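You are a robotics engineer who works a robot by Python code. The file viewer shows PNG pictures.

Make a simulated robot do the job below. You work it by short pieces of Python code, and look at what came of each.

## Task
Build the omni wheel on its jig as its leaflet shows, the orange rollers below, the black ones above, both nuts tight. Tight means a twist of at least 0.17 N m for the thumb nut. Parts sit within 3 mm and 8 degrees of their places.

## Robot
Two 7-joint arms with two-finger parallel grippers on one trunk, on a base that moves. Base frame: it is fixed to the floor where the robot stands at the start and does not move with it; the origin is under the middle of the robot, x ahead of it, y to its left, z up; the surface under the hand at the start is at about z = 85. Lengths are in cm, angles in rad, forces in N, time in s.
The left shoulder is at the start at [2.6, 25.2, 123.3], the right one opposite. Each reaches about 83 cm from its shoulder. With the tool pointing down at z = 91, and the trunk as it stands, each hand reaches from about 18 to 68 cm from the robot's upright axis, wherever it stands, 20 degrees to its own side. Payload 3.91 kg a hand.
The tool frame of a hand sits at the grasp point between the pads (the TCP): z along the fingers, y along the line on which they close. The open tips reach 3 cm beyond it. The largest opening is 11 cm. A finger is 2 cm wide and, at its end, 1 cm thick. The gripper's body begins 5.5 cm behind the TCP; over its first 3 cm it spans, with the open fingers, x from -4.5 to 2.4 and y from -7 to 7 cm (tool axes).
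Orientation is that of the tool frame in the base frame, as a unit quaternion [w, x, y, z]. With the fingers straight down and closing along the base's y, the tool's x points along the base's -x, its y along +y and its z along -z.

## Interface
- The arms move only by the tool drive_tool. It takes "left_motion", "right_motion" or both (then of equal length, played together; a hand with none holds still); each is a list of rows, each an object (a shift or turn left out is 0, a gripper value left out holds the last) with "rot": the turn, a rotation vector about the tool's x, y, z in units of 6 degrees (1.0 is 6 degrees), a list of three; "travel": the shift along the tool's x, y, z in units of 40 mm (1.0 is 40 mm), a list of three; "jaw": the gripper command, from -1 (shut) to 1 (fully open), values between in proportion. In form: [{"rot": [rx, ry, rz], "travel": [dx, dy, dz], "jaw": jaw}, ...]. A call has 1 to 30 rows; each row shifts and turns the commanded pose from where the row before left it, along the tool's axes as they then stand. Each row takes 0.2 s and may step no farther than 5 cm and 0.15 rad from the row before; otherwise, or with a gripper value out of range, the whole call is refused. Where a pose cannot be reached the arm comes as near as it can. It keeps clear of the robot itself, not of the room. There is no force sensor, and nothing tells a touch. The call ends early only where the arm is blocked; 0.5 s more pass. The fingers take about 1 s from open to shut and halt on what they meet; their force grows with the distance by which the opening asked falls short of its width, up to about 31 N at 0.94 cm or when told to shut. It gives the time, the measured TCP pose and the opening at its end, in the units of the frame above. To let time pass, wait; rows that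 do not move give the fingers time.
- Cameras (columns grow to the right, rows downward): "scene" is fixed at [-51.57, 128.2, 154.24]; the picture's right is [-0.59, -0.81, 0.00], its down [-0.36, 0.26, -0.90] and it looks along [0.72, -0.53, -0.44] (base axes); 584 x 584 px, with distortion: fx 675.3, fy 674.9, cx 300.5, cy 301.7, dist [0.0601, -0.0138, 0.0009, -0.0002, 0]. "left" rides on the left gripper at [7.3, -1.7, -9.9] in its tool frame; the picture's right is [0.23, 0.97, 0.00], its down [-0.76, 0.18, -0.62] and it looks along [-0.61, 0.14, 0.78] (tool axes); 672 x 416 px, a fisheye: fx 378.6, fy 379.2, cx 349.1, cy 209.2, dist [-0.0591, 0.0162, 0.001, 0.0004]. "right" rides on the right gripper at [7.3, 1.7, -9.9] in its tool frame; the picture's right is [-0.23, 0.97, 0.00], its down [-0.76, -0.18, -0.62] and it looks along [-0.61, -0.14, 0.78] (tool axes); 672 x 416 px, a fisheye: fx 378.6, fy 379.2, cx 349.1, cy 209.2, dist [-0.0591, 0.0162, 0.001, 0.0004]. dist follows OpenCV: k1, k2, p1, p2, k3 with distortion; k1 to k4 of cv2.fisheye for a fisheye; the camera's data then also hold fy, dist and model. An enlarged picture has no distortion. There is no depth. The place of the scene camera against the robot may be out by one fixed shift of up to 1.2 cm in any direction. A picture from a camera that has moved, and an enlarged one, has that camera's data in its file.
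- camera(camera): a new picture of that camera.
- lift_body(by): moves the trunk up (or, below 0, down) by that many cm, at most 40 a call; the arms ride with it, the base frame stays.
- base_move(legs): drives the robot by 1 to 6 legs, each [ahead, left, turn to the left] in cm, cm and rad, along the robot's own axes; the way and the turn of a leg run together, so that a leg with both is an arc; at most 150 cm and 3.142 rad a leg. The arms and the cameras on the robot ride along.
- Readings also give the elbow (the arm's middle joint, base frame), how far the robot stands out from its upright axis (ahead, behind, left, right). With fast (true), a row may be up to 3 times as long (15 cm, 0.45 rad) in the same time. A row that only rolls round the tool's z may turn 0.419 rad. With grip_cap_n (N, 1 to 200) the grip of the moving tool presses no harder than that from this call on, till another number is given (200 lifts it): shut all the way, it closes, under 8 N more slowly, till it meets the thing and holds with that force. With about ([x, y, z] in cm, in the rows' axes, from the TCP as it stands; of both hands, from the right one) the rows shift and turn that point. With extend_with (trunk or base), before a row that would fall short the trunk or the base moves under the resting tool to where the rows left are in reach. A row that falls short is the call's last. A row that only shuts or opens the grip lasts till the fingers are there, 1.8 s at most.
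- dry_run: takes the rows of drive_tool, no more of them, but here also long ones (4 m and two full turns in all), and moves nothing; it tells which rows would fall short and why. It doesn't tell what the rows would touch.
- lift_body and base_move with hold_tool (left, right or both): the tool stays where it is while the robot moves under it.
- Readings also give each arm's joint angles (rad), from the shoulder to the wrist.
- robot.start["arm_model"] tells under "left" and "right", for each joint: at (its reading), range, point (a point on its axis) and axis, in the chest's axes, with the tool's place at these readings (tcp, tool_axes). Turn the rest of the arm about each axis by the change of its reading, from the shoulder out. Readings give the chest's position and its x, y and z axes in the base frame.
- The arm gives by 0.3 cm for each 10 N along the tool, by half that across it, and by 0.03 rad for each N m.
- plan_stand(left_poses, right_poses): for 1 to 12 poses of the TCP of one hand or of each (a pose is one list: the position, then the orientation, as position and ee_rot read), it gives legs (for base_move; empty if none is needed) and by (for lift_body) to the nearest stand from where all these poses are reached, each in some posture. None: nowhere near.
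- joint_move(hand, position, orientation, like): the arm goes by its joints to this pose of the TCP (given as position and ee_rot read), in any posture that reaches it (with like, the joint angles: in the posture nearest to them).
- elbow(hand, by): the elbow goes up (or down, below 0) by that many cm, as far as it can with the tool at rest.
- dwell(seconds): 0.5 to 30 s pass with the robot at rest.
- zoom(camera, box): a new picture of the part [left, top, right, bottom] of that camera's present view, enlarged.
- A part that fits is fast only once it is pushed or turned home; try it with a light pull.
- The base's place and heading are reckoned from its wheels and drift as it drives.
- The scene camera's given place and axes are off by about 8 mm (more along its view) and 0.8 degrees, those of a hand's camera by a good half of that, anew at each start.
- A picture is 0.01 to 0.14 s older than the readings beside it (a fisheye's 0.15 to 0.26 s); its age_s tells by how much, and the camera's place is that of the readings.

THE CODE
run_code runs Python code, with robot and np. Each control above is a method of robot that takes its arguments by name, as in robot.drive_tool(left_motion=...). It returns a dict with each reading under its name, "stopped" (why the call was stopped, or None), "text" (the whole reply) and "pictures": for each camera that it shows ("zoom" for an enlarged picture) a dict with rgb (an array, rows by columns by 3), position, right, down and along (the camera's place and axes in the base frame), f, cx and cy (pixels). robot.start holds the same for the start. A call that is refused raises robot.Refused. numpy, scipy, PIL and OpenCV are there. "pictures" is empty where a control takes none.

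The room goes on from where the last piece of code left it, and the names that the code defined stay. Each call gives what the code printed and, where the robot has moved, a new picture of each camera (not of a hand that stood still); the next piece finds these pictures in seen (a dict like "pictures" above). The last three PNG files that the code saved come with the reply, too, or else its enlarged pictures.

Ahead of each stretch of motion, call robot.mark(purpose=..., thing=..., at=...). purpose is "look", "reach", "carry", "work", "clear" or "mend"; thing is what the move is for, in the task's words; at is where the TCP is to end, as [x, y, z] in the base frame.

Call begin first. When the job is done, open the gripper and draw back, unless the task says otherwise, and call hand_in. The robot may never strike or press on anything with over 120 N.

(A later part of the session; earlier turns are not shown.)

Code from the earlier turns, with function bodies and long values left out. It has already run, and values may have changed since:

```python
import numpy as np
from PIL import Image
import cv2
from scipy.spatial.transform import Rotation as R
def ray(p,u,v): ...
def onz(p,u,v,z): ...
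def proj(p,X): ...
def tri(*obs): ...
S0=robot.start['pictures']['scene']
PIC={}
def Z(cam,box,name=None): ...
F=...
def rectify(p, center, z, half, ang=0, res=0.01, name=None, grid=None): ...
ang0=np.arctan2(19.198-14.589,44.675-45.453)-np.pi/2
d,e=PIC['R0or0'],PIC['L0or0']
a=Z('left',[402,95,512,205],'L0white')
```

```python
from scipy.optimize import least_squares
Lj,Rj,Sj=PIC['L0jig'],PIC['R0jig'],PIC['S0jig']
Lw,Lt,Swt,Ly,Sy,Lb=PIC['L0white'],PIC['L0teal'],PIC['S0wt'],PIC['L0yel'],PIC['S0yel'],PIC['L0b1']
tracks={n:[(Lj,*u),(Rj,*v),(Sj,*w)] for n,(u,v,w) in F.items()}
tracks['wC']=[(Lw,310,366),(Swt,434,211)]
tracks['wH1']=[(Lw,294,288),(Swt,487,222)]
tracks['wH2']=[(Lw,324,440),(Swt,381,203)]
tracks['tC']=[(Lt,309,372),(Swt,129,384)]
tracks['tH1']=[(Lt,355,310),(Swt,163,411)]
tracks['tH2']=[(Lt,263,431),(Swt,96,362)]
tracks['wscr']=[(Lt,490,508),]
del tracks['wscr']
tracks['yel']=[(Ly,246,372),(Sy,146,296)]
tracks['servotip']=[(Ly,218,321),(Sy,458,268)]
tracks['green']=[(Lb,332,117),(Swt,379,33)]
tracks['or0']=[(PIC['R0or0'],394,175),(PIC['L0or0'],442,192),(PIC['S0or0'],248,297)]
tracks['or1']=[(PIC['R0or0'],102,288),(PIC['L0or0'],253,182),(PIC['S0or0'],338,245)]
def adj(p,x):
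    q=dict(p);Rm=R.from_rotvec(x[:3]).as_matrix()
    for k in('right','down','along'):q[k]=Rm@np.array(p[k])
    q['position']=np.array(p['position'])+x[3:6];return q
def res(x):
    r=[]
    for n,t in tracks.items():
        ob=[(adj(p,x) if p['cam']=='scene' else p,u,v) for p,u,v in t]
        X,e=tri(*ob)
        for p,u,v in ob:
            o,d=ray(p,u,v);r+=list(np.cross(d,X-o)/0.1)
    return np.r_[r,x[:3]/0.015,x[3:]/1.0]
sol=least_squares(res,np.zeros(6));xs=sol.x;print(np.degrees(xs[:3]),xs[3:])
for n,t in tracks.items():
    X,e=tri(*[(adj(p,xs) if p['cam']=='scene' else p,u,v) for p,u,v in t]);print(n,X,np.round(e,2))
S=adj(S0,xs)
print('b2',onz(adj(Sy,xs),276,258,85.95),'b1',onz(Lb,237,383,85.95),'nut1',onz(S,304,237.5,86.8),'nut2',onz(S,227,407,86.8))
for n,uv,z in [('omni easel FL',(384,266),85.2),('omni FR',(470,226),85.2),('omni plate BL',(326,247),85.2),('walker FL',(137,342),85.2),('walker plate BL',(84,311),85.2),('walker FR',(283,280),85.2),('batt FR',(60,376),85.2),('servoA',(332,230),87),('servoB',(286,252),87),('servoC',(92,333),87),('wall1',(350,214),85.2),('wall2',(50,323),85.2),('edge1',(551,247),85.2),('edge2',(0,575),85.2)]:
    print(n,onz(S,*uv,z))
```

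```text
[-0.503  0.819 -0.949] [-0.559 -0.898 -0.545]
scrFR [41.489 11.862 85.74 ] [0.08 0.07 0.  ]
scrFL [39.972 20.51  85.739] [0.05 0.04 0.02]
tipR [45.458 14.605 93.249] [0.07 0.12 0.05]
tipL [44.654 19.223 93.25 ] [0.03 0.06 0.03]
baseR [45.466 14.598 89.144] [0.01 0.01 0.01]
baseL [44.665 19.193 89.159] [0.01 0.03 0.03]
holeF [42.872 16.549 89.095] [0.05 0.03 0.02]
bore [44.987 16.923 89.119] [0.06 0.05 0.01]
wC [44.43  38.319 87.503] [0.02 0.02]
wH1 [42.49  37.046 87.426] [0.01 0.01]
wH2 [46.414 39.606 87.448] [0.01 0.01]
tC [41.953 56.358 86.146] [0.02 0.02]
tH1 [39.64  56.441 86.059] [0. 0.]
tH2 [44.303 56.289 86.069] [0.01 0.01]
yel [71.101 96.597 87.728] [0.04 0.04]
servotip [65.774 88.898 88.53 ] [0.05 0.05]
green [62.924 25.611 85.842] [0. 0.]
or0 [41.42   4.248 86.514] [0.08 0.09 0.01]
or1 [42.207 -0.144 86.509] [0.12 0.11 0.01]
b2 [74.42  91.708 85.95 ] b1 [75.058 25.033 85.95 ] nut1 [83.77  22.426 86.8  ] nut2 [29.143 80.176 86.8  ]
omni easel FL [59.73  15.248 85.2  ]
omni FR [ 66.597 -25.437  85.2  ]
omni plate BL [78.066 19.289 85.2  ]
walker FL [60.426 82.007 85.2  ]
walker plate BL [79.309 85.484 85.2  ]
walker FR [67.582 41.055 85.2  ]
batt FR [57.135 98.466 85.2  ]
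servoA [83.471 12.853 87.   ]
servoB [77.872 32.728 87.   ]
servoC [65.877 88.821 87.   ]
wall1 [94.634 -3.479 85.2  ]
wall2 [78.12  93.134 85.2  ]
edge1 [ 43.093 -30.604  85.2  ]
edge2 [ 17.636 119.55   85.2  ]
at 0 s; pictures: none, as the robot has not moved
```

```python
TA=np.radians(9.6);HUB=np.array([45.03,16.9])
U=np.array([np.cos(TA),np.sin(TA),0]);V=np.array([-np.sin(TA),np.cos(TA),0]);ZZ=np.array([0,0,1.])
def T2W(u,v,z): return np.r_[HUB,0]+u*U+v*V+z*ZZ
def W2T(X): d=np.array(X)-np.r_[HUB,0];return np.array([d@U,d@V,d[2]])
def onv(p,uv,v):
    o,d=ray(p,*uv);t=(v-W2T(o)[1])/(d@V);return W2T(o+t*d)
print('omni top L',onv(S,(342,153),-4.1),'walker top L',onv(S,(80,197),61.6))
R0m=np.array([[-1,0,0],[0,1,0],[0,0,-1.]])
def ori(yaw,lean=0,side=0):
    # fingers down, yaw about world z (deg); lean>0: tips go away from camera side (about tool y)
    return R.from_euler('z',yaw,degrees=True)*R.from_matrix(R0m)*R.from_euler('y',-lean,degrees=True)*R.from_euler('x',side,degrees=True)
def q(Rm): x=Rm.as_quat();return [float(x[3]),float(x[0]),float(x[1]),float(x[2])]
def Rq(w): return R.from_quat([w[1],w[2],w[3],w[0]])
print(ori(0,20).as_matrix())
def pose(p,Rm): return [float(t) for t in p]+q(Rm)
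def ps(L=None,Rr=None):
    kw={}
    if L: kw['left_poses']=L
    if Rr: kw['right_poses']=Rr
    r=robot.plan_stand(**kw);return r['text']
print(ps([pose([75.06,25.03,88.5],ori(9.6))]))
print(ps([pose([75.06,25.03,88.5],ori(9.6,25))]))
print(ps([pose([83.8,22.4,88.5],ori(9.6))]))
print(ps([pose([83.8,22.4,88.5],ori(9.6,25))]))
print(ps([pose(T2W(41.4,68.9,88.5),ori(9.6,25))]))
print(ps(None,[pose(T2W(-0,0,92),ori(9.6+y)) for y in (90,30,150)]+[pose([47,-17,89.5],ori(99.6))]))
print(ps(None,[pose(T2W(-0,0,92),ori(9.6+y)) for y in (-90,-30,-150)]+[pose([47,-17,89.5],ori(-80.4))]))
```

```text
omni top L [ 29.629  -4.1   111.089] walker top L [ 40.742  61.6   111.753]
[[-0.94   0.     0.342]
 [ 0.     1.     0.   ]
 [-0.342  0.    -0.94 ]]
legs: [[22.5, 0.0, 0.0]]
by: -10.0
legs: [[7.5, 0.0, 0.0]]
by: -20.0
legs: [[22.5, 0.0, 0.0], [0.0, 0.0, -0.262]]
by: -10.0
legs: [[22.5, 0.0, 0.0]]
by: -10.0
legs: [[22.5, 30.0, 0.0]]
by: -10.0
legs: [[7.5, 7.5, 0.0]]
by: 0.0
legs: [[7.5, 7.5, 0.0]]
by: 0.0
at 0 s; pictures: scene
```

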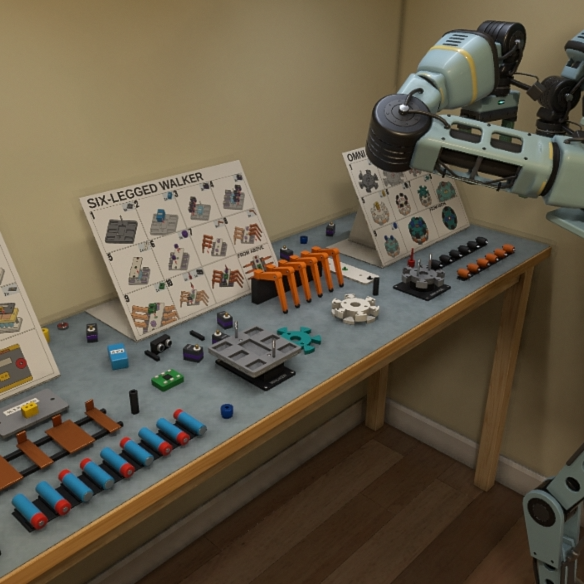

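```python
def ony(p,uv,y):
    o,d=ray(p,*uv);return o+d*(y-o[1])/d[1]
for y in (12,8,0,-8): print(y,ony(S,(540,511),y),ony(S,(523,505),y),ony(S,(584,448),y),ony(S,(584,300),y),ony(S,(584,380),y))
print(proj(S,[[0,0,85],[10,0,85],[20,0,85],[10,0,60],[20,0,10]]))
a=Z('scene',[480,420,584,584]);b=Z('scene',[400,10,584,240]);c=Z('left',[0,40,130,200])
```

```text
12 [ 7.74  12.    42.378] [12.003 12.    40.848] [ 1.544 12.    64.354] [ 8.43  12.    95.642] [ 4.782 12.    79.24 ]
8 [ 9.817  8.    38.517] [14.228  8.    36.933] [ 3.406  8.    61.255] [10.531  8.    93.628] [ 6.757  8.    76.657]
0 [13.971  0.    30.793] [18.678  0.    29.103] [ 7.13   0.    55.056] [14.733  0.    89.601] [10.705  0.    71.491]
-8 [18.125 -8.    23.07 ] [23.128 -8.    21.274] [10.855 -8.    48.857] [18.935 -8.    85.573] [14.654 -8.    66.325]
[[646.696 347.547]
 [599.991 327.698]
 [558.049 309.84 ]
 [576.698 423.944]
 [507.868 556.257]]
at 0 s; pictures: 037_zoom.png, 038_zoom.png, 039_zoom.png
```

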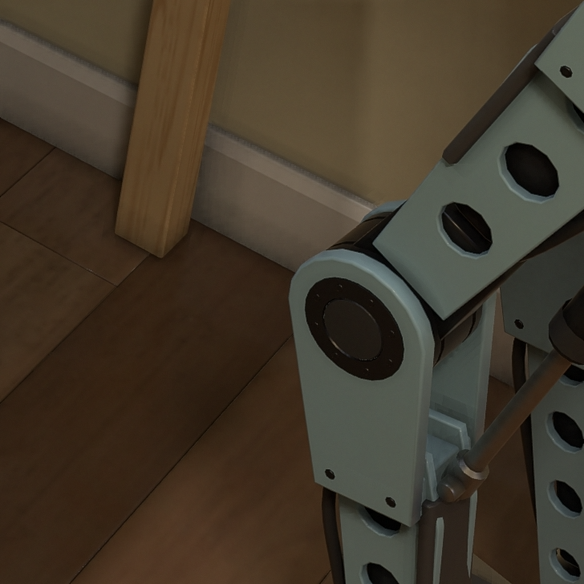

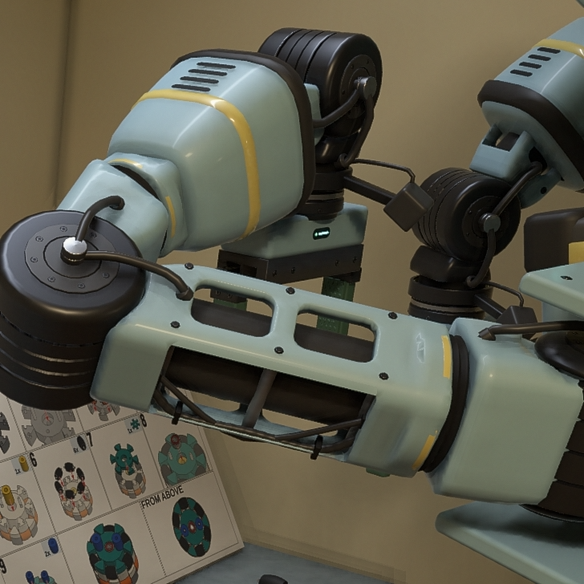

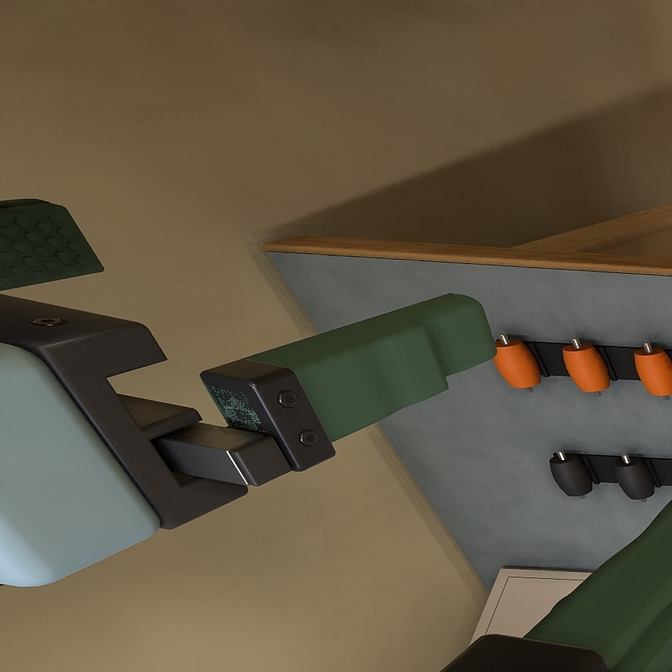

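```python
print('floor wall pts',[W2T(onz(S,*uv,0)) for uv in [(480,472),(520,492),(392,425),(200,565)]], 'leg',W2T(onz(S,484,490,0)))
AM=robot.start['arm_model']
def fk_chest(h,qq):
    m=AM[h];Rm=np.eye(3);t=np.zeros(3);pts=[];axs=[]
    for i in range(7):
        p=np.array(m['point'][i]);a=np.array(m['axis'][i]);a=a/np.linalg.norm(a)
        pts.append(Rm@p+t);axs.append(Rm@a)
        Ri=R.from_rotvec(a*(qq[i]-m['at'][i])).as_matrix()
        t=t+Rm@(p-Ri@p);Rm=Rm@Ri
    return Rm@np.array(m['tcp'])+t,Rm@np.array(m['tool_axes']).T,np.array(pts),np.array(axs)
def fk(h,qq,cp,cA):
    p,Rm,pts,axs=fk_chest(h,qq);C=np.array(cA).T
    return C@p+cp,C@Rm,pts@C.T+cp,axs@C.T
st=robot.start
for h in('left','right'):
    p,Rm,pts,axs=fk(h,st[h+'_joint angles'],np.array(st['chest position']),st['chest axes']);print(h,p,st[h+'_position']);print(pts)
    print('upper',np.linalg.norm(pts[3]-pts[1]),'fore',np.linalg.norm(pts[5]-pts[3]),'hand',np.linalg.norm(p-pts[5]))
def tipPose(tip,Rm): return pose(np.array(tip)-3*Rm.as_matrix()[:,2],Rm)
Lp=[tipPose(T2W(41.4,68.9,85.6),ori(9.6,20)),tipPose(T2W(39,74.2,86.5),ori(9.6+30,25)),tipPose(T2W(0,0,92.3),ori(-40,20)),tipPose(T2W(-5,65,86),ori(9.6)),tipPose(T2W(0,2.3,93),ori(9.6))]
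Rp=[tipPose(T2W(31,3,85.6),ori(9.6,15)),tipPose(T2W(39.1,-1,85.8),ori(-20,20)),tipPose(T2W(0,0,89.5),ori(-80)),tipPose(T2W(4,-35,86.8),ori(-80)),tipPose(T2W(3,21,86.5),ori(-30)),tipPose(T2W(3.5,39.4,85.5),ori(-30))]
print(ps(Lp,Rp));print(ps(Lp[:4],Rp));print(ps(Lp[:4],Rp[:-1]))
```

```text
floor wall pts [array([  0.081, -48.485,   0.   ]), array([-14.008, -49.126,   0.   ]), array([ 36.574, -48.408,   0.   ]), array([36.918, 42.079,  0.   ])] leg [ -5.284 -41.662   0.   ]
left [ 30.975  19.745 121.797] [30.85, 19.73, 121.58]
[[  2.742  18.23  123.432]
 [  2.742  25.23  123.432]
 [  9.414  32.568 124.554]
 [ 26.743  47.864 128.773]
 [ 29.892  39.284 133.467]
 [ 30.958  19.744 140.795]
 [ 30.962  19.75  135.297]]
upper 33.4199883918665 fore 30.87107970680585 hand 18.99763366511755
right [ 35.645  -8.742 109.417] [35.46, -8.78, 109.23]
[[  2.742 -18.17  123.432]
 [  2.742 -25.17  123.432]
 [  8.369 -26.565 131.554]
 [ 23.58  -27.947 149.403]
 [ 29.122 -21.412 143.733]
 [ 35.569  -8.765 128.419]
 [ 35.592  -8.758 122.916]]
upper 33.41278285896691 fore 30.85439847137145 hand 19.0023150736822
legs: None
by: None
legs: None
by: None
legs: [[22.5, 30.0, 0.0]]
by: 0.0
at 0 s; pictures: scene
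```

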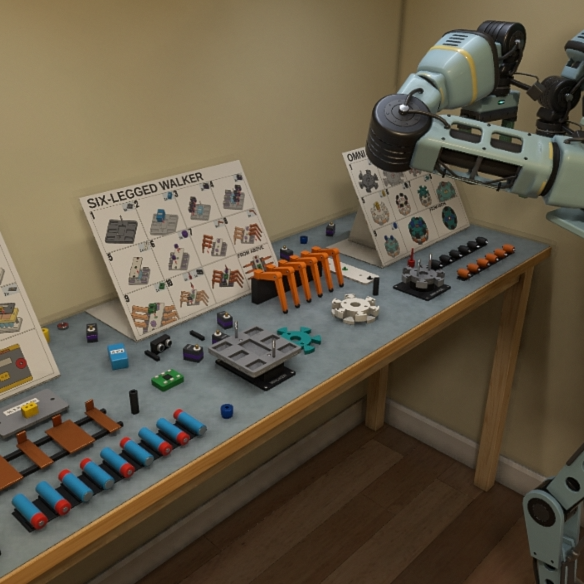

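```python
def ik(h,p,Rm,cp,cA,q0,w_null=0.0,iters=200):
    lo=np.array(AM[h]['range'])[:,0]+0.03;hi=np.array(AM[h]['range'])[:,1]-0.03
    def f(x):
        P,RR,_,_=fk(h,x,cp,cA)
        return np.r_[(P-p)/10,R.from_matrix(RR@Rm.T).as_rotvec(),1e-3*(x-q0)]
    s=least_squares(f,np.clip(q0,lo+1e-3,hi-1e-3),bounds=(lo,hi),max_nfev=iters)
    return s.x,np.linalg.norm(s.fun[:6])
def chest_at(u,v,head):
    Rb=R.from_euler('z',head,degrees=True).as_matrix()
    b=T2W(u,v,0);return b+Rb@np.array([0.93,0.2,123.9]),(Rb@np.array(st['chest axes']).T).T
def tipP(tip,Rm): return np.array(tip)-3*Rm.as_matrix()[:,2],Rm.as_matrix()
TL={'b2':(T2W(41.4,68.9,85.6),ori(9.6,20)),'sp':(T2W(39,74.2,86.5),ori(9.6+30,25)),'hub_sp':(T2W(0,0,92.3),ori(-30,25)),'nut2':(T2W(-5,65,86),ori(9.6)),'hubnut':(T2W(0,2.3,93),ori(-30)),'white':(T2W(3,21,86.5),ori(30)),'teal':(T2W(3.5,39.4,85.5),ori(60))}
TR={'b1':(T2W(31,3,85.6),ori(-10,15)),'nut1':(T2W(39.1,-1,85.8),ori(-20,20)),'hub':(T2W(0,4.3,89.5),ori(-80)),'hub2':(T2W(-3.7,2.1,89.5),ori(-140)),'hub3':(T2W(-3.7,-2.1,89.5),ori(-20)),'r5':(T2W(4,-35,86.8),ori(-80)),'r0':(T2W(-4,-12,86.8),ori(-80)),'white':(T2W(3,21,86.5),ori(-30)),'teal':(T2W(3.5,39.4,85.5),ori(-30))}
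def test(u,v,head):
    cp,cA=chest_at(u,v,head)
    for h,TT in(('left',TL),('right',TR)):
        for n,(tip,Rm) in TT.items():
            p,M=tipP(tip,Rm);x,e=ik(h,p,M,cp,cA,np.array(st[h+'_joint angles']))
            el=fk(h,x,cp,cA)[2][3]
            print(h,n,round(e,3),np.round(x,2),'elbow',np.round(W2T(el),1))
test(-27.3,29.8,9.6)
```

```text
left b2 0.0 [ 1.56  0.55 -1.67  0.69 -1.59  0.91 -2.97] elbow [  4.5  70.  115.6]
left sp 0.0 [ 1.54  0.7  -1.62  0.95 -1.98  0.98 -2.19] elbow [  1.9  74.3 115.8]
left hub_sp 0.225 [ 1.22 -0.37 -1.57  1.55 -2.55  1.39 -2.01] elbow [  0.4  40.3 106.7]
left nut2 0.0 [ 1.33  1.52 -1.76  2.48 -2.14  1.19 -2.07] elbow [-20.7  88.3 120.8]
left hubnut 0.347 [ 1.46 -0.37 -1.57  1.4  -1.95  1.34 -2.07] elbow [  3.6  40.3 113. ]
left white 0.0 [ 1.43 -0.02 -1.68  1.72 -1.96  1.53 -1.02] elbow [  6.3  51.6 110.9]
left teal 0.0 [ 1.27  0.55 -1.55  2.15 -2.1   1.6  -0.68] elbow [  1.3  70.2 108.2]
right b1 0.0 [ 2.03  0.42 -2.54  1.41 -1.46  0.68 -1.84] elbow [  6.4  -7.3 127.7]
right nut1 0.0 [ 1.9   0.31 -2.54  0.96 -1.25  0.72 -2.  ] elbow [  7.8  -3.9 123.7]
right hub 0.0 [ 2.2   0.92 -2.54  2.46 -1.95  0.99 -0.04] elbow [ -3.6 -20.6 129.3]
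right hub2 0.122 [ 1.33  1.26 -1.58  2.48 -1.93  1.43  0.71] elbow [-13.  -26.  117.5]
right hub3 0.08 [ 1.36  1.43 -1.62  2.48 -1.94  1.34 -1.54] elbow [-17.7 -27.8 120. ]
right r5 0.0 [ 2.37  1.64 -2.54  1.49 -1.58  1.16 -1.7 ] elbow [-23.6 -28.5 121. ]
right r0 0.0 [ 2.22  1.78 -2.5   2.35 -2.02  1.27 -0.9 ] elbow [-28.2 -28.1 119.2]
right white 0.0 [ 2.17  0.12 -2.48  2.17 -1.76  0.67 -0.48] elbow [  7.5   2.8 133. ]
right teal 0.0 [ 2.12 -0.37 -2.34  1.68 -1.26  0.69 -0.67] elbow [  5.   18.9 130.5]
at 0 s; pictures: none, as the robot has not moved
```

```python
STATE=dict(st)
def cur(h):
    return np.array(STATE[h+'_position'],float),Rq(STATE[h+'_ee_rot'])
def row_between(p0,R0_,p1,R1_,jaw=None):
    r={'travel':[float(t) for t in R0_.inv().apply(np.array(p1)-p0)/4.0],'rot':[float(t) for t in (R0_.inv()*R1_).as_rotvec()/np.radians(6)]}
    if jaw is not None:r['jaw']=float(jaw)
    return r
p0,R0_=cur('left')
for x in (62,66,70,74,78,82,86):
    r=robot.dry_run(left_motion=[row_between(p0,R0_,[x,25,88.5],ori(0))]);print(x,r['text'])
```

```text
62 every row is in reach
66 left hand would fall short: row 1 (row 1: joint 7 at its end (1 is at the shoulder); short by 1.2 cm and 0.0 rad; the last pose is in reach with the trunk moved by -10.0 cm; with extend_with the robot looks for a place from which the rows are in reach)
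70 left hand would fall short: row 1 (row 1: joint 7 at its end (1 is at the shoulder); short by 5.6 cm and 0.0 rad; the last pose is in reach with the trunk moved by -10.0 cm; with extend_with the robot looks for a place from which the rows are in reach)
74 left hand would fall short: row 1 (row 1: joint 7 at its end (1 is at the shoulder); short by 9.9 cm and 0.0 rad; no clear posture reaches the last pose from here; it does with the base 10.0 cm ahead and 0.0 to the left and the trunk moved by -15.0; with extend_with the robot looks for a place from which the rows are in reach)
78 left hand would fall short: row 1 (row 1: joint 7 at its end (1 is at the shoulder); short by 14.1 cm and 0.0 rad; no clear posture reaches the last pose from here; it does with the base 10.0 cm ahead and 0.0 to the left and the trunk moved by -30.0; with extend_with the robot looks for a place from which the rows are in reach)
82 left hand would fall short: row 1 (row 1: joint 7 at its end (1 is at the shoulder); short by 18.3 cm and 0.0 rad; no clear posture reaches the last pose from here; it does with the base 20.0 cm ahead and 0.0 to the left and the trunk moved by -15.0; with extend_with the robot looks for a place from which the rows are in reach)
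86 left hand would fall short: row 1 (row 1: joint 7 at its end (1 is at the shoulder); short by 22.4 cm and 0.0 rad; no clear posture reaches the last pose from here; it does with the base 20.0 cm ahead and 0.0 to the left and the trunk moved by -15.0; with extend_with the robot looks for a place from which the rows are in reach)
at 0 s; pictures: scene
```

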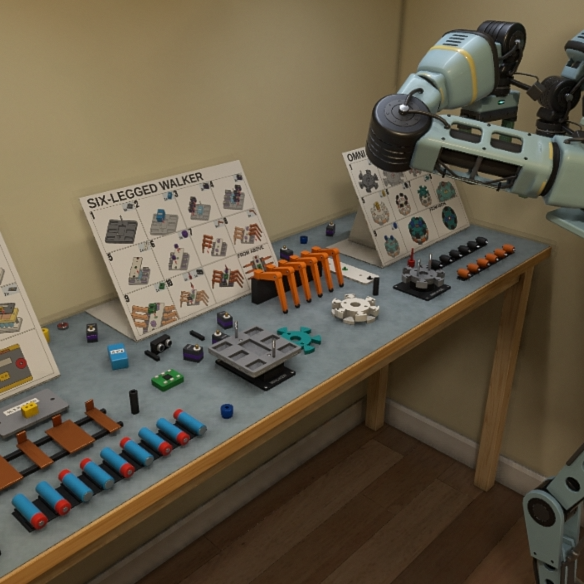

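```python
import re
for z in (88.5,78.5):
  for x in (70.5,71,71.5,72,72.5,73,73.5,75):
    r=robot.dry_run(left_motion=[row_between(p0,R0_,[x,25,z],ori(30))]);t=r['text'];print(z,x,t[t.find('rad;')+4:t.find('; with ext')])
```

```text
88.5 70.5  the last pose is in reach with the trunk moved by -10.0 cm
88.5 71  the last pose is in reach with the trunk moved by -10.0 cm
88.5 71.5  the last pose is in reach with the trunk moved by -15.0 cm
88.5 72  the last pose is in reach with the trunk moved by -15.0 cm
88.5 72.5  the last pose is in reach with the trunk moved by -20.0 cm
88.5 73  the last pose is in reach with the trunk moved by -30.0 cm
88.5 73.5  no clear posture reaches the last pose from here; it does with the base 10.0 cm ahead and 0.0 to the left and the trunk moved by -15.0
88.5 75  no clear posture reaches the last pose from here; it does with the base 10.0 cm ahead and 0.0 to the left and the trunk moved by -15.0
78.5 70.5  the last pose is in reach with the trunk moved by -15.0 cm
78.5 71  the last pose is in reach with the trunk moved by -15.0 cm
78.5 71.5  the last pose is in reach with the trunk moved by -20.0 cm
78.5 72  the last pose is in reach with the trunk moved by -20.0 cm
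78.5 72.5  the last pose is in reach with the trunk moved by -20.0 cm
78.5 73  the last pose is in reach with the trunk moved by -25.0 cm
78.5 73.5  the last pose is in reach with the trunk moved by -25.0 cm
78.5 75  the last pose is in reach with the trunk moved by -35.0 cm
at 0 s; pictures: scene
```

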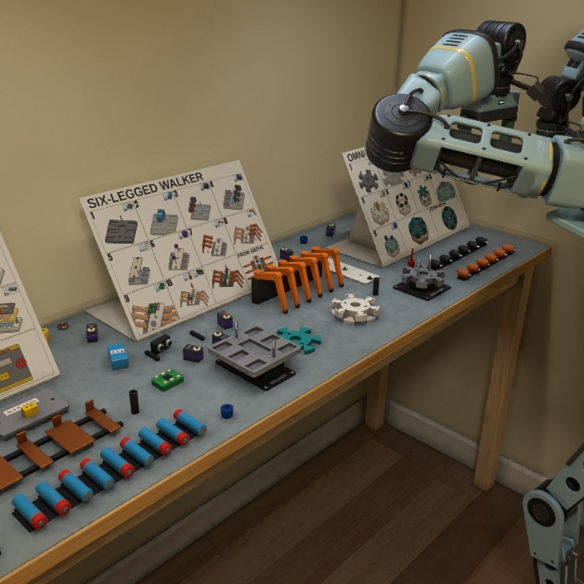

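```python
def snap(p,h):
    p['tp'],p['tR']=cur(h);p['w']=STATE[h+'_width'];p['base']=list(STATE['robot x, y, heading']);return p
_Z=Z
def Z(cam,box,name=None):
    p=_Z(cam,box,name)
    if cam!='scene': snap(p,cam)
    return p
for k,p in PIC.items():
    if p['cam']!='scene': snap(p,p['cam'])
def side(ps_,name):
    Image.fromarray(np.hstack([p['rgb'] if isinstance(p,dict) else p for p in ps_])).save(name)
a=Z('left',[130,90,240,200],'LfA0');b=Z('left',[440,150,550,260],'LfB0')
c=Z('right',[150,150,260,260],'RfA0');d=Z('right',[455,90,565,200],'RfB0')
side([a,b],'l.png');side([c,d],'r.png')
for p in (a,b,c,d):
    s=-5.5 if p is a or p is c else 5.5
    print(proj(p,[p['tp']+p['tR'].apply([x,s,3]) for x in (1,-1)]))
```

```text
[[531.672 173.527]
 [532.232 387.378]]
[[232.158 101.27 ]
 [127.811 296.184]]
[[414.264 103.545]
 [519.583 298.3  ]]
[[138.193 175.87 ]
 [139.092 390.796]]
at 0 s; pictures: l.png, r.png
```

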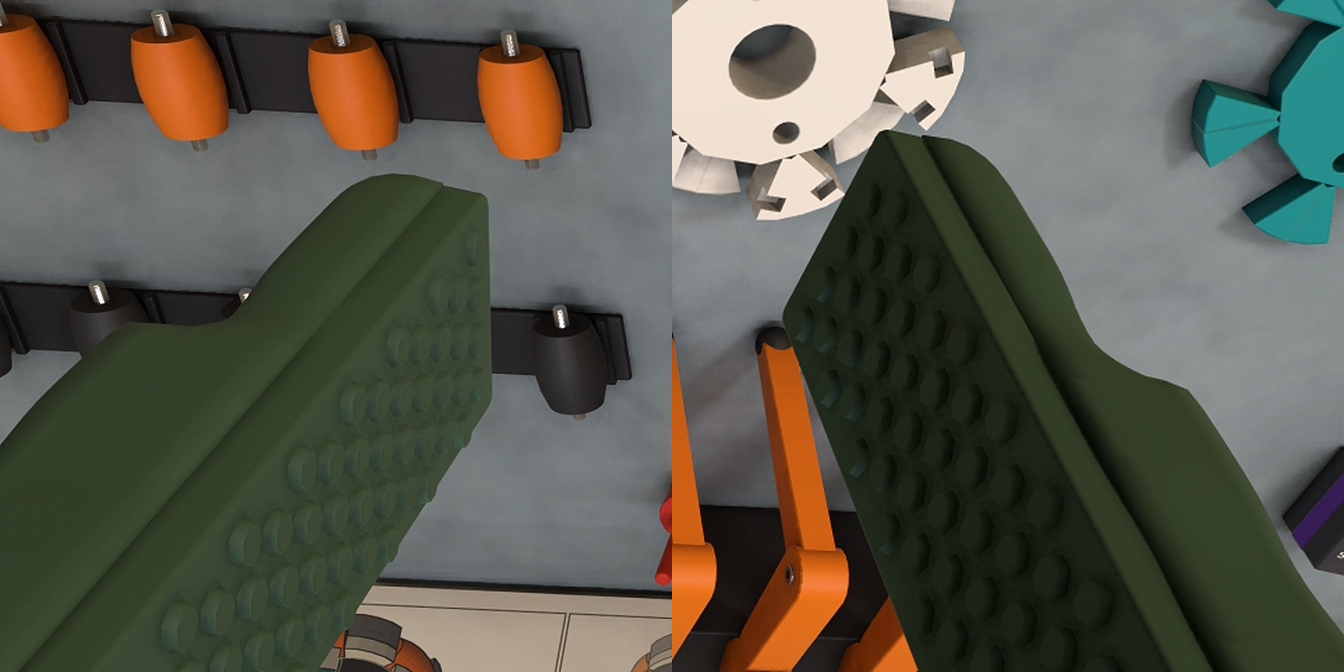

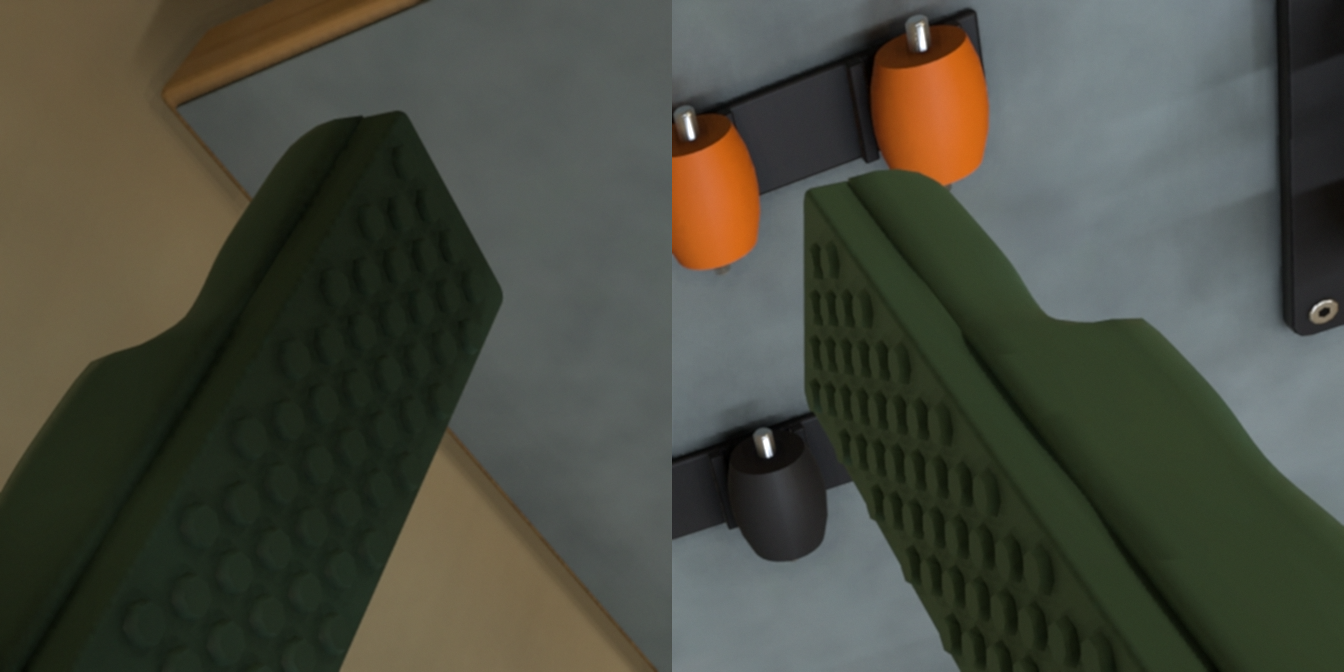

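```python
def upd(r):
    for k,v in r.items():
        if k not in('text','pictures'): STATE[k]=v
    if r.get('stopped'): print('STOPPED:',r['stopped'])
    return r
def leg_to(x,y,th):
    x0,y0,t0=STATE['robot x, y, heading'];d=np.array([x-x0,y-y0]);c,s=np.cos(t0),np.sin(t0)
    d=np.array([c*d[0]+s*d[1],-s*d[0]+c*d[1]]);w=th-t0
    Vm=np.eye(2) if abs(w)<1e-6 else np.array([[np.sin(w)/w,-(1-np.cos(w))/w],[(1-np.cos(w))/w,np.sin(w)/w]])
    a=np.linalg.solve(Vm,d);return [float(a[0]),float(a[1]),float(w)]
B=T2W(-27,71,0);lg=leg_to(B[0],B[1],TA);print(B,lg)
robot.mark(purpose='reach',thing='yellow spacer',at=[float(t) for t in T2W(4,91,111.6)])
r=upd(robot.base_move(legs=[lg]));print(r['text'])
if not r['stopped']:
    r=upd(robot.lift_body(by=-10,hold_tool='right'));print(r['text'])
```

```text
[ 6.568 82.403  0.   ] [13.64018399425511, 81.81065572811575, 0.16655160819145562]
clock: 7.8
left_position: [33.38, 109.62, 121.66]
left_ee_rot: [0.0, -0.088, 0.996, -0.001]
left_width: 11.02
left_joint angles: [1.979, 0.826, -1.129, 2.232, -1.11, 1.929, -1.623]
left_elbow: [24.12, 136.65, 128.81]
right_position: [42.74, 82.32, 109.27]
right_ee_rot: [0.003, -0.089, 0.996, 0.0]
right_width: 10.99
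right_joint angles: [2.777, 0.14, -2.464, 2.103, -0.721, 0.745, -2.037]
right_elbow: [34.22, 61.54, 149.28]
trunk travel left (down, up): [-48.6, 2.8]
robot x, y, heading: [6.37, 85.0, 0.177]
stands out: [40.6, 28.0, 55.2, 35.3]
chest position: [7.0, 84.99, 123.78]
chest axes: [[0.9561, 0.1696, -0.2388], [-0.1746, 0.9846, 0.0002], [0.2352, 0.0415, 0.9711]]
clock: 9.9
left_position: [33.27, 109.59, 111.64]
left_ee_rot: [0.001, -0.088, 0.996, -0.001]
left_width: 11.02
left_joint angles: [2.143, 0.778, -0.925, 2.328, -1.004, 2.014, -1.44]
left_elbow: [29.58, 136.71, 116.12]
right_position: [42.83, 82.28, 109.34]
right_ee_rot: [0.004, -0.089, 0.996, 0.0]
right_width: 10.99
right_joint angles: [2.964, 0.463, -1.988, 2.112, -0.843, 1.262, -1.782]
right_elbow: [39.3, 52.81, 135.86]
trunk travel left (down, up): [-38.6, 12.8]
robot x, y, heading: [6.37, 85.02, 0.177]
stands out: [39.9, 29.6, 54.5, 44.6]
chest position: [11.32, 85.73, 113.19]
chest axes: [[0.8689, 0.1542, -0.4704], [-0.1747, 0.9846, 0.0001], [0.4632, 0.0821, 0.8824]]
at 10 s; pictures: scene, right, left
```

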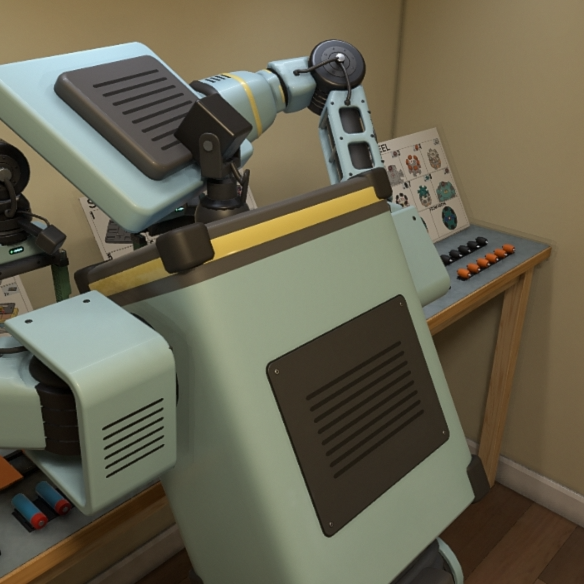

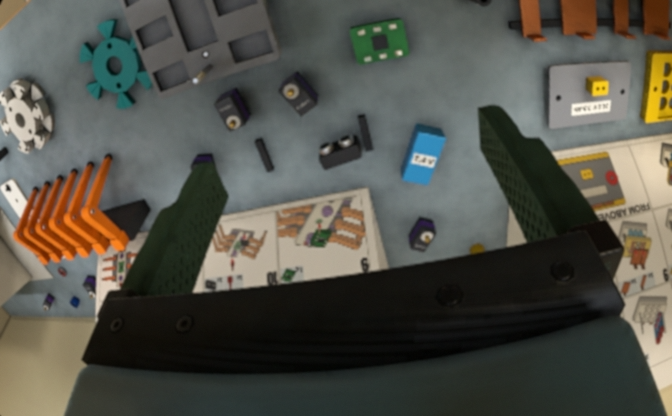

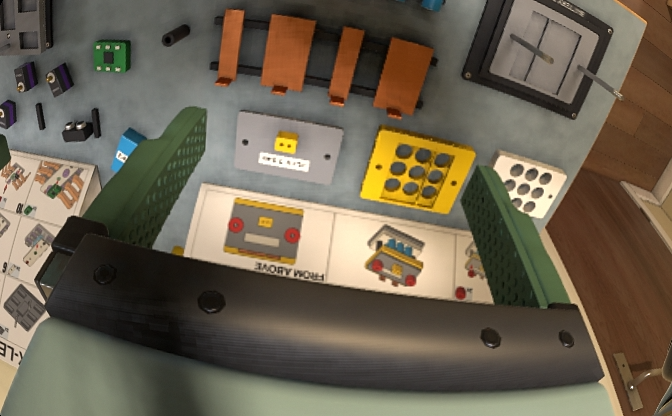

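```python
a=Z('scene',[375,120,475,220])
b=Z('right',[340,110,540,270],'R1cor');c=Z('left',[50,110,230,270],'L1cor')
L1=snap(seen['left'],'left');R1=snap(seen['right'],'right');L1['cam']='left';R1['cam']='right'
```

```text
at 10 s; pictures: 076_zoom.png, 077_zoom.png, 078_zoom.png
```

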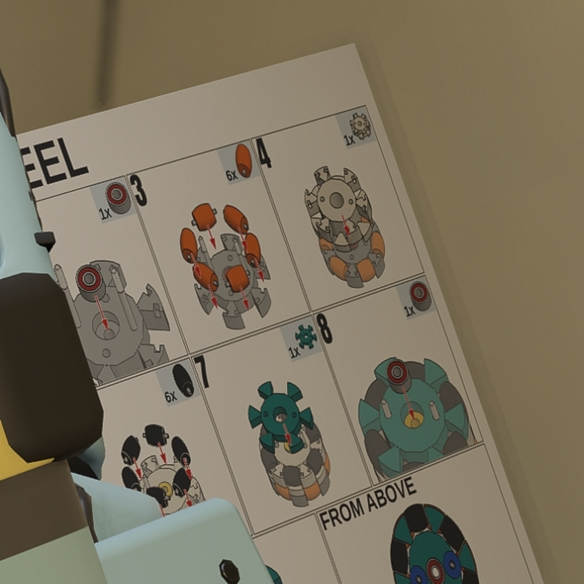

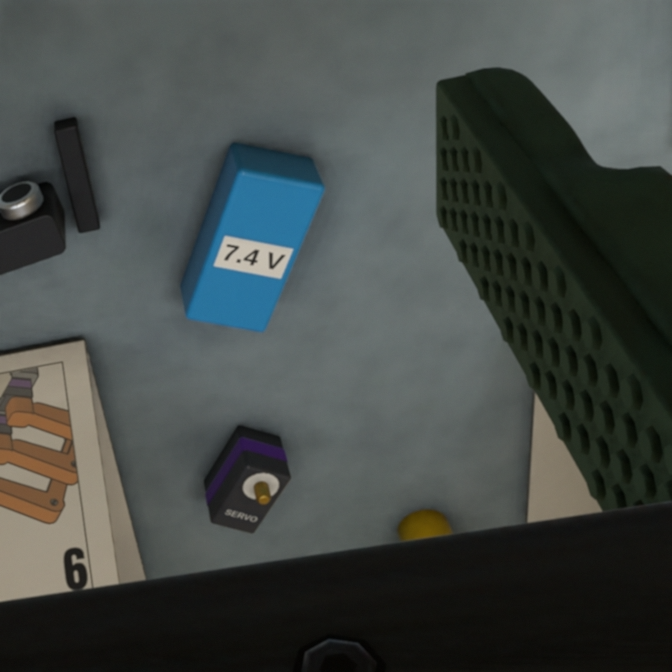

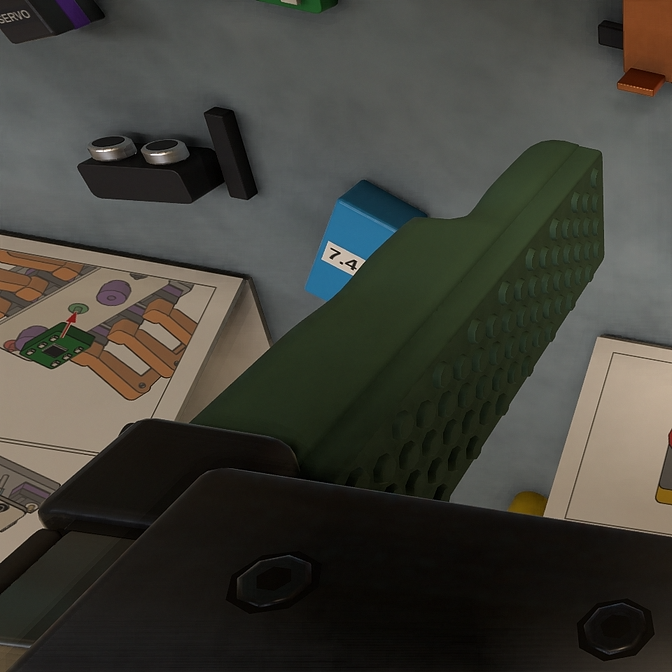

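```python
b,c=PIC['R1cor'],PIC['L1cor']
X,e=tri((b,84,340),(c,246,278));print('walker FL',W2T(X),e)
X,e=tri((b,73,119),(c,226,109));print('bar',W2T(X),e)
print('batt FR',W2T(onz(c,599,337,85.5)),'yellow foot front R',W2T(onz(b,425,511,85.25)),'L',W2T(onz(c,528,493,85.25)))
print('servo tip',W2T(onz(b,263,497,88.53)),W2T([65.774,88.898,88.53]))
print('batt plate edge',W2T(onz(b,534,400,85.4)),W2T(onz(b,529,520,85.4)),'walker plate',W2T(onz(b,146,580,85.4)))
print('teal',W2T(onz(R1,115,65,86.05)),W2T([41.953,56.358,86.1]))
print('base',W2T(STATE['robot x, y, heading']))
cp=np.array(STATE['chest position']);cA=STATE['chest axes']
def tik(h,tip,Rm,q0=None):
    p,M=tipP(tip,Rm);x,e=ik(h,p,M,np.array(STATE['chest position']),STATE['chest axes'],np.array(STATE[h+'_joint angles']) if q0 is None else q0)
    pts=fk(h,x,np.array(STATE['chest position']),STATE['chest axes'])[2]
    print(h,round(e,3),np.round(x,2),'elbow',np.round(W2T(pts[3]),1),'wrist',np.round(W2T(pts[5]),1));return x
tik('left',T2W(39,74.2,86.5),ori(9.6+30,25));tik('right',T2W(41.9,68.9,85.6),ori(9.6,17));
```

```text
walker FL [25.562 63.384 85.298] [0.0152444143802972, 0.015244414380326523]
bar [16.784 64.703 85.292] [0.021833963461362606, 0.021833963461374235]
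batt FR [24.92  80.008 85.5  ] yellow foot front R [37.582 75.834 85.25 ] L [37.629 75.709 85.25 ]
servo tip [31.952 68.937 88.53 ] [32.461 67.53  88.53 ]
batt plate edge [32.187 79.951 85.4  ] [38.959 80.124 85.4  ] walker plate [39.056 63.596 85.4  ]
teal [ 3.501 41.48  86.05 ] [ 3.546 39.419 86.1  ]
base [-26.758  73.613   0.177]
left 0.0 [ 2.   -0.05 -1.67  0.99 -2.01  1.46 -1.53] elbow [ 12.9  94.3 110. ] wrist [ 31.   69.5 106.4]
right 0.0 [ 2.27  0.01 -2.26  0.99 -1.22  0.96 -2.24] elbow [ 13.1  50.5 117.4] wrist [ 35.5  68.9 106.6]
at 10 s; pictures: none, as the robot has not moved
```

```python
from scipy.spatial.transform import Slerp
def jw(w): return float(np.clip(w/5.5-1,-1,1))
def tipnow(h):
    p,Rm=cur(h);return p+Rm.apply([0,0,3]),Rm
def dense_path(start,wps,blend=2.0):
    # start, wps: (tip,R). returns dense tips, rots and a cost parameter; corners rounded
    P=[np.array(start[0],float)]+[np.array(w[0],float) for w in wps];Q=[start[1]]+[w[1] for w in wps]
    n=len(P)-1
    L=np.array([max(np.linalg.norm(P[i+1]-P[i]),(Q[i].inv()*Q[i+1]).magnitude()*25,1e-4) for i in range(n)])
    S=np.r_[0,np.cumsum(L)];s=np.linspace(0,S[-1],600)
    def at(t):
        t=np.clip(t,0,S[-1]);return np.stack([np.interp(t,S,np.array(P)[:,k]) for k in range(3)],1),Slerp(S,R.concatenate(Q))(t)
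    Pd,Qd=at(s)
    for i in range(1,n):
        b=min(blend,L[i-1]*0.5,L[i]*0.5)
        m=np.abs(s-S[i])<b
        if not m.any():continue
        t=(s[m]-(S[i]-b))/(2*b);(A,C),QQ=at(np.array([S[i]-b,S[i]+b]))
        Pd[m]=((1-t)**2)[:,None]*A+(2*t*(1-t))[:,None]*P[i]+(t**2)[:,None]*C
        ra=(Q[i].inv()*QQ[0]).as_rotvec();rc=(Q[i].inv()*QQ[1]).as_rotvec()
        qa=Qd.as_quat();qa[m]=(Q[i]*R.from_rotvec(((1-t)**2)[:,None]*ra+(t**2)[:,None]*rc)).as_quat();Qd=R.from_quat(qa)
    return Pd,Qd,s
def plan(h,wps,step=4.0,rstep=0.13,blend=2.0,n=None,start=None,slow_end=None):
    Pd,Qd,s=dense_path(start or tipnow(h),wps,blend)
    TCP=Pd-Qd.apply([0,0,3])
    dl=np.linalg.norm(np.diff(TCP,axis=0),axis=1);da=(Qd[:-1].inv()*Qd[1:]).magnitude()
    cl=np.r_[0,np.cumsum(dl)];mid=(cl[1:]+cl[:-1])/2
    v=np.minimum(step,np.sqrt(0.6**2+2*1.6*np.minimum(mid,cl[-1]-mid)))
    if slow_end: v=np.minimum(v,np.sqrt(slow_end[1]**2+2*1.6*np.maximum(cl[-1]-mid-slow_end[0],0)))
    T=np.r_[0,np.cumsum(np.maximum(np.maximum(dl/v,da/rstep),1e-9))]
    N=n or max(1,int(np.ceil(T[-1])))
    idx=np.interp(np.linspace(0,T[-1],N+1),T,np.arange(len(T)))
    Ps=np.stack([np.interp(idx,np.arange(len(T)),TCP[:,k]) for k in range(3)],1);Qs=Slerp(np.arange(len(T)),Qd)(np.clip(idx,0,len(T)-1))
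    return Ps,Qs
def rows_of(Ps,Qs,jaw=None,jaw_from=0):
    rows=[row_between(Ps[i],Qs[i],Ps[i+1],Qs[i+1]) for i in range(len(Ps)-1)]
    if jaw is not None: rows[min(jaw_from,len(rows)-1)]['jaw']=float(jaw)
    return rows
def report(h,goal=None):
    t,Rm=tipnow(h);s=f"{h} tip(T) {W2T(t)} w {STATE[h+'_width']} j {STATE[h+'_joint angles']} elbow {W2T(STATE[h+'_elbow']).round(1)}"
    if goal is not None: s+=f" err {(W2T(t)-W2T(goal[0])).round(3)} rot {np.degrees((Rm*goal[1].inv()).as_rotvec()).round(2)}"
    print(s,'t',STATE['clock'])
def go(h,wps,w=None,jaw_from=0,dry=False,cap=None,extra=None,**kw):
    Ps,Qs=plan(h,wps,**kw);rows=rows_of(Ps,Qs,None if w is None else jw(w),jaw_from)
    if extra: rows+=extra
    if dry: print(len(rows),'rows:',robot.dry_run(**{h+'_motion':rows})['text']);return Ps,Qs
    a={h+'_motion':rows}
    if cap: a['grip_cap_n']=cap
    r=upd(robot.drive_tool(**a));report(h,wps[-1]);return r
def mark(purpose,thing,goal):
    p=np.array(goal[0])-goal[1].apply([0,0,3]);robot.mark(purpose=purpose,thing=thing,at=[float(t) for t in p])
g=(T2W(26,71,99),ori(9.6-5,17))
go('right',[g],w=4.2,dry=True)
mark('reach','bearing',g)
r=go('right',[g],w=4.2);print(r['text'])
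```

```text
7 rows: every row is in reach
right tip(T) [26.215 71.088 98.805] w 4.2 j [2.569, 0.234, -1.958, 1.702, -1.389, 1.244, -1.656] elbow [  9.6  43.7 127.1] err [ 0.215  0.088 -0.195] rot [-0.13  0.43  0.02] t 11.7
clock: 11.7
left_position: [33.28, 109.62, 111.59]
left_ee_rot: [0.0, -0.088, 0.996, -0.001]
left_width: 11.02
left_joint angles: [2.14, 0.78, -0.925, 2.33, -1.005, 2.012, -1.442]
left_elbow: [29.59, 136.77, 116.01]
right_position: [58.17, 91.3, 101.68]
right_ee_rot: [0.144, -0.04, 0.989, 0.005]
right_width: 4.2
right_joint angles: [2.569, 0.234, -1.958, 1.702, -1.389, 1.244, -1.656]
right_elbow: [47.2, 61.6, 127.08]
right joints allow a turn about the tool's z of: [4.887, -1.222]
trunk travel left (down, up): [-38.6, 12.8]
robot x, y, heading: [6.37, 85.02, 0.177]
stands out: [54.7, 29.6, 54.6, 36.8]
chest position: [11.32, 85.73, 113.24]
chest axes: [[0.8692, 0.1542, -0.4698], [-0.1747, 0.9846, 0.0], [0.4626, 0.082, 0.8828]]
at 12 s; pictures: scene, right
```

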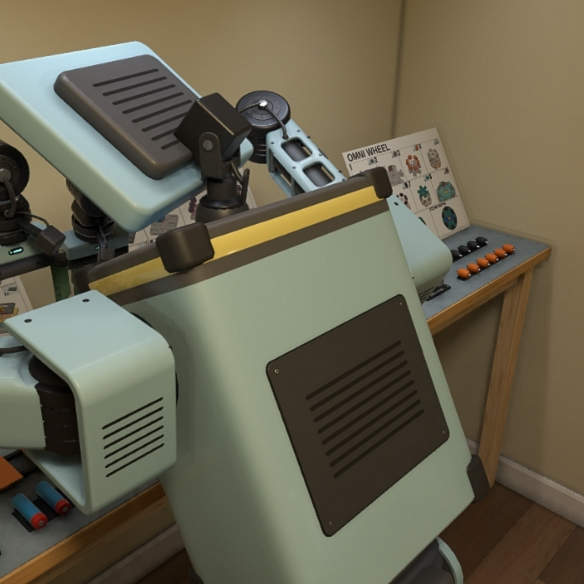

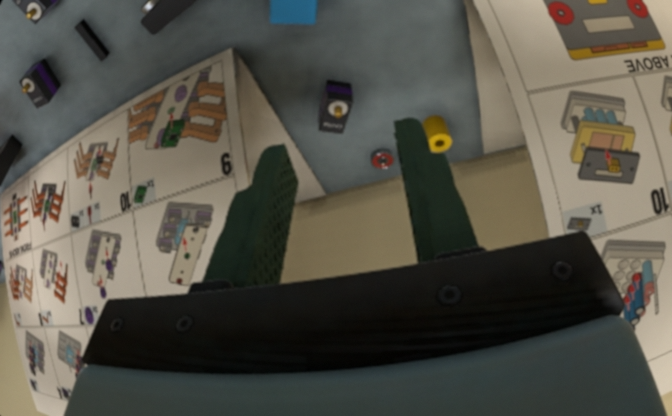

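```python
def now():
    r=robot.camera(camera='right');upd(r);return r
r=now();print(r['text'])
a=Z('right',[315,70,465,220],'R2b');b=Z('right',[220,110,340,230],'RfA1');c=Z('right',[350,100,460,210],'RfB1')
```

```text
taken
at 12 s; pictures: 083_zoom.png, 084_zoom.png, 085_zoom.png
```

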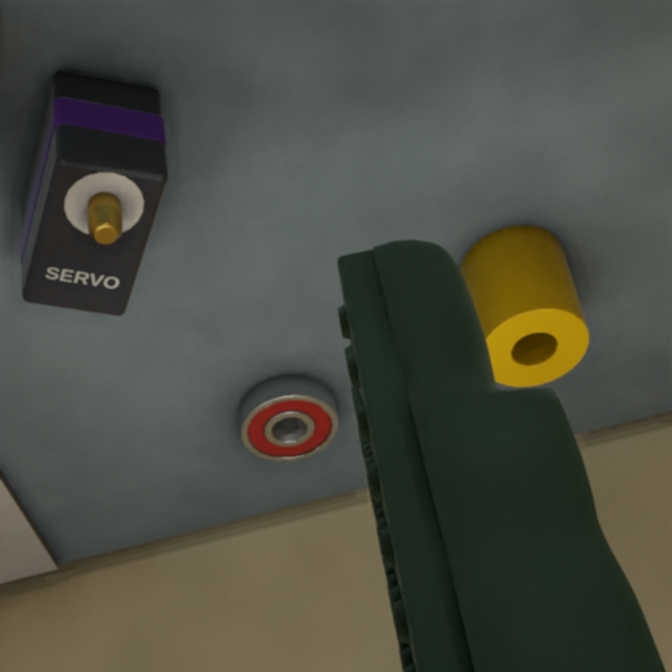

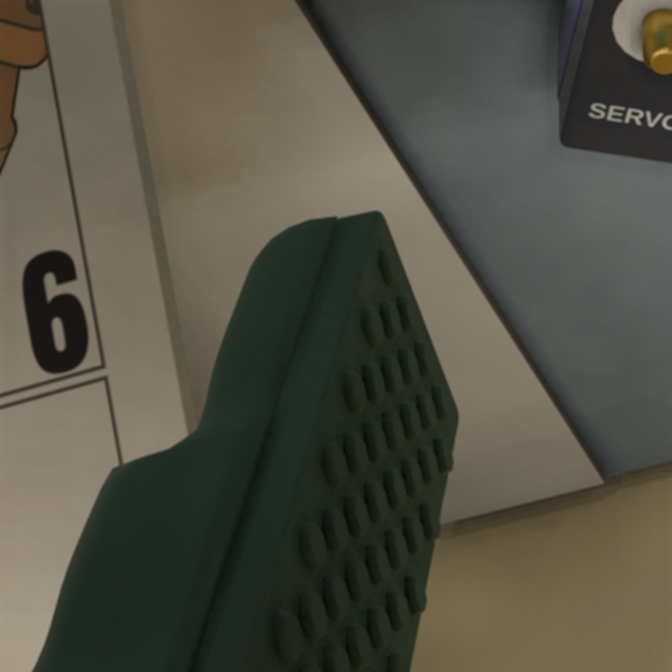

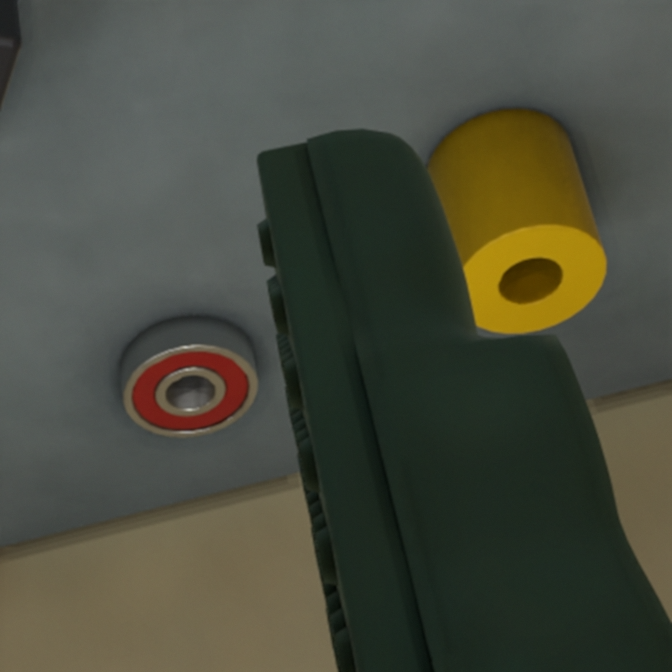

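```python
def camR(p): 
    M=np.stack([p['right'],p['down'],p['along']],1).astype(float);u_,_,v_=np.linalg.svd(M);return R.from_matrix(u_@v_)
MN={}
for h in('left','right'):
    ps_=[p for p in PIC.values() if p['cam']==h]
    seen_=[];Rs=[];ts=[]
    for p in ps_:
        k=tuple(p['position'])
        if k in seen_:continue
        seen_.append(k);Rs.append(p['tR'].inv()*camR(p));ts.append(p['tR'].inv().apply(np.array(p['position'])-p['tp']))
    print(h,np.array(ts));print([r_.as_matrix().T.round(4).tolist() for r_ in Rs])
print(repr(PIC['R2b']['right']),PIC['R2b']['right'].tolist(),PIC['R2b']['position'].tolist())
```

```text
left [[  7.243  -1.665 -10.065]
 [  7.321  -1.65   -9.93 ]]
[[[0.2289, 0.9734, 0.0009], [-0.7623, 0.1799, -0.6217], [-0.6054, 0.1416, 0.7833]], [[0.2289, 0.9735, -0.0012], [-0.7612, 0.1782, -0.6235], [-0.6068, 0.1436, 0.7818]]]
right [[  7.26    1.83  -10.089]
 [  7.276   1.867  -9.92 ]
 [  7.455   1.687  -9.962]]
[[[-0.2286, 0.9735, 0.0008], [-0.7625, -0.1785, -0.6219], [-0.6053, -0.1428, 0.7831]], [[-0.2313, 0.9729, -0.0004], [-0.7623, -0.1815, -0.6212], [-0.6044, -0.1434, 0.7837]], [[-0.2272, 0.9739, -0.0002], [-0.7638, -0.1783, -0.6203], [-0.6041, -0.1408, 0.7844]]]
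array([0.139, 0.988, 0.063]) [0.1385, 0.9884, 0.0634] [48.08, 92.19, 109.1]
at 12 s; pictures: none, as the robot has not moved
```

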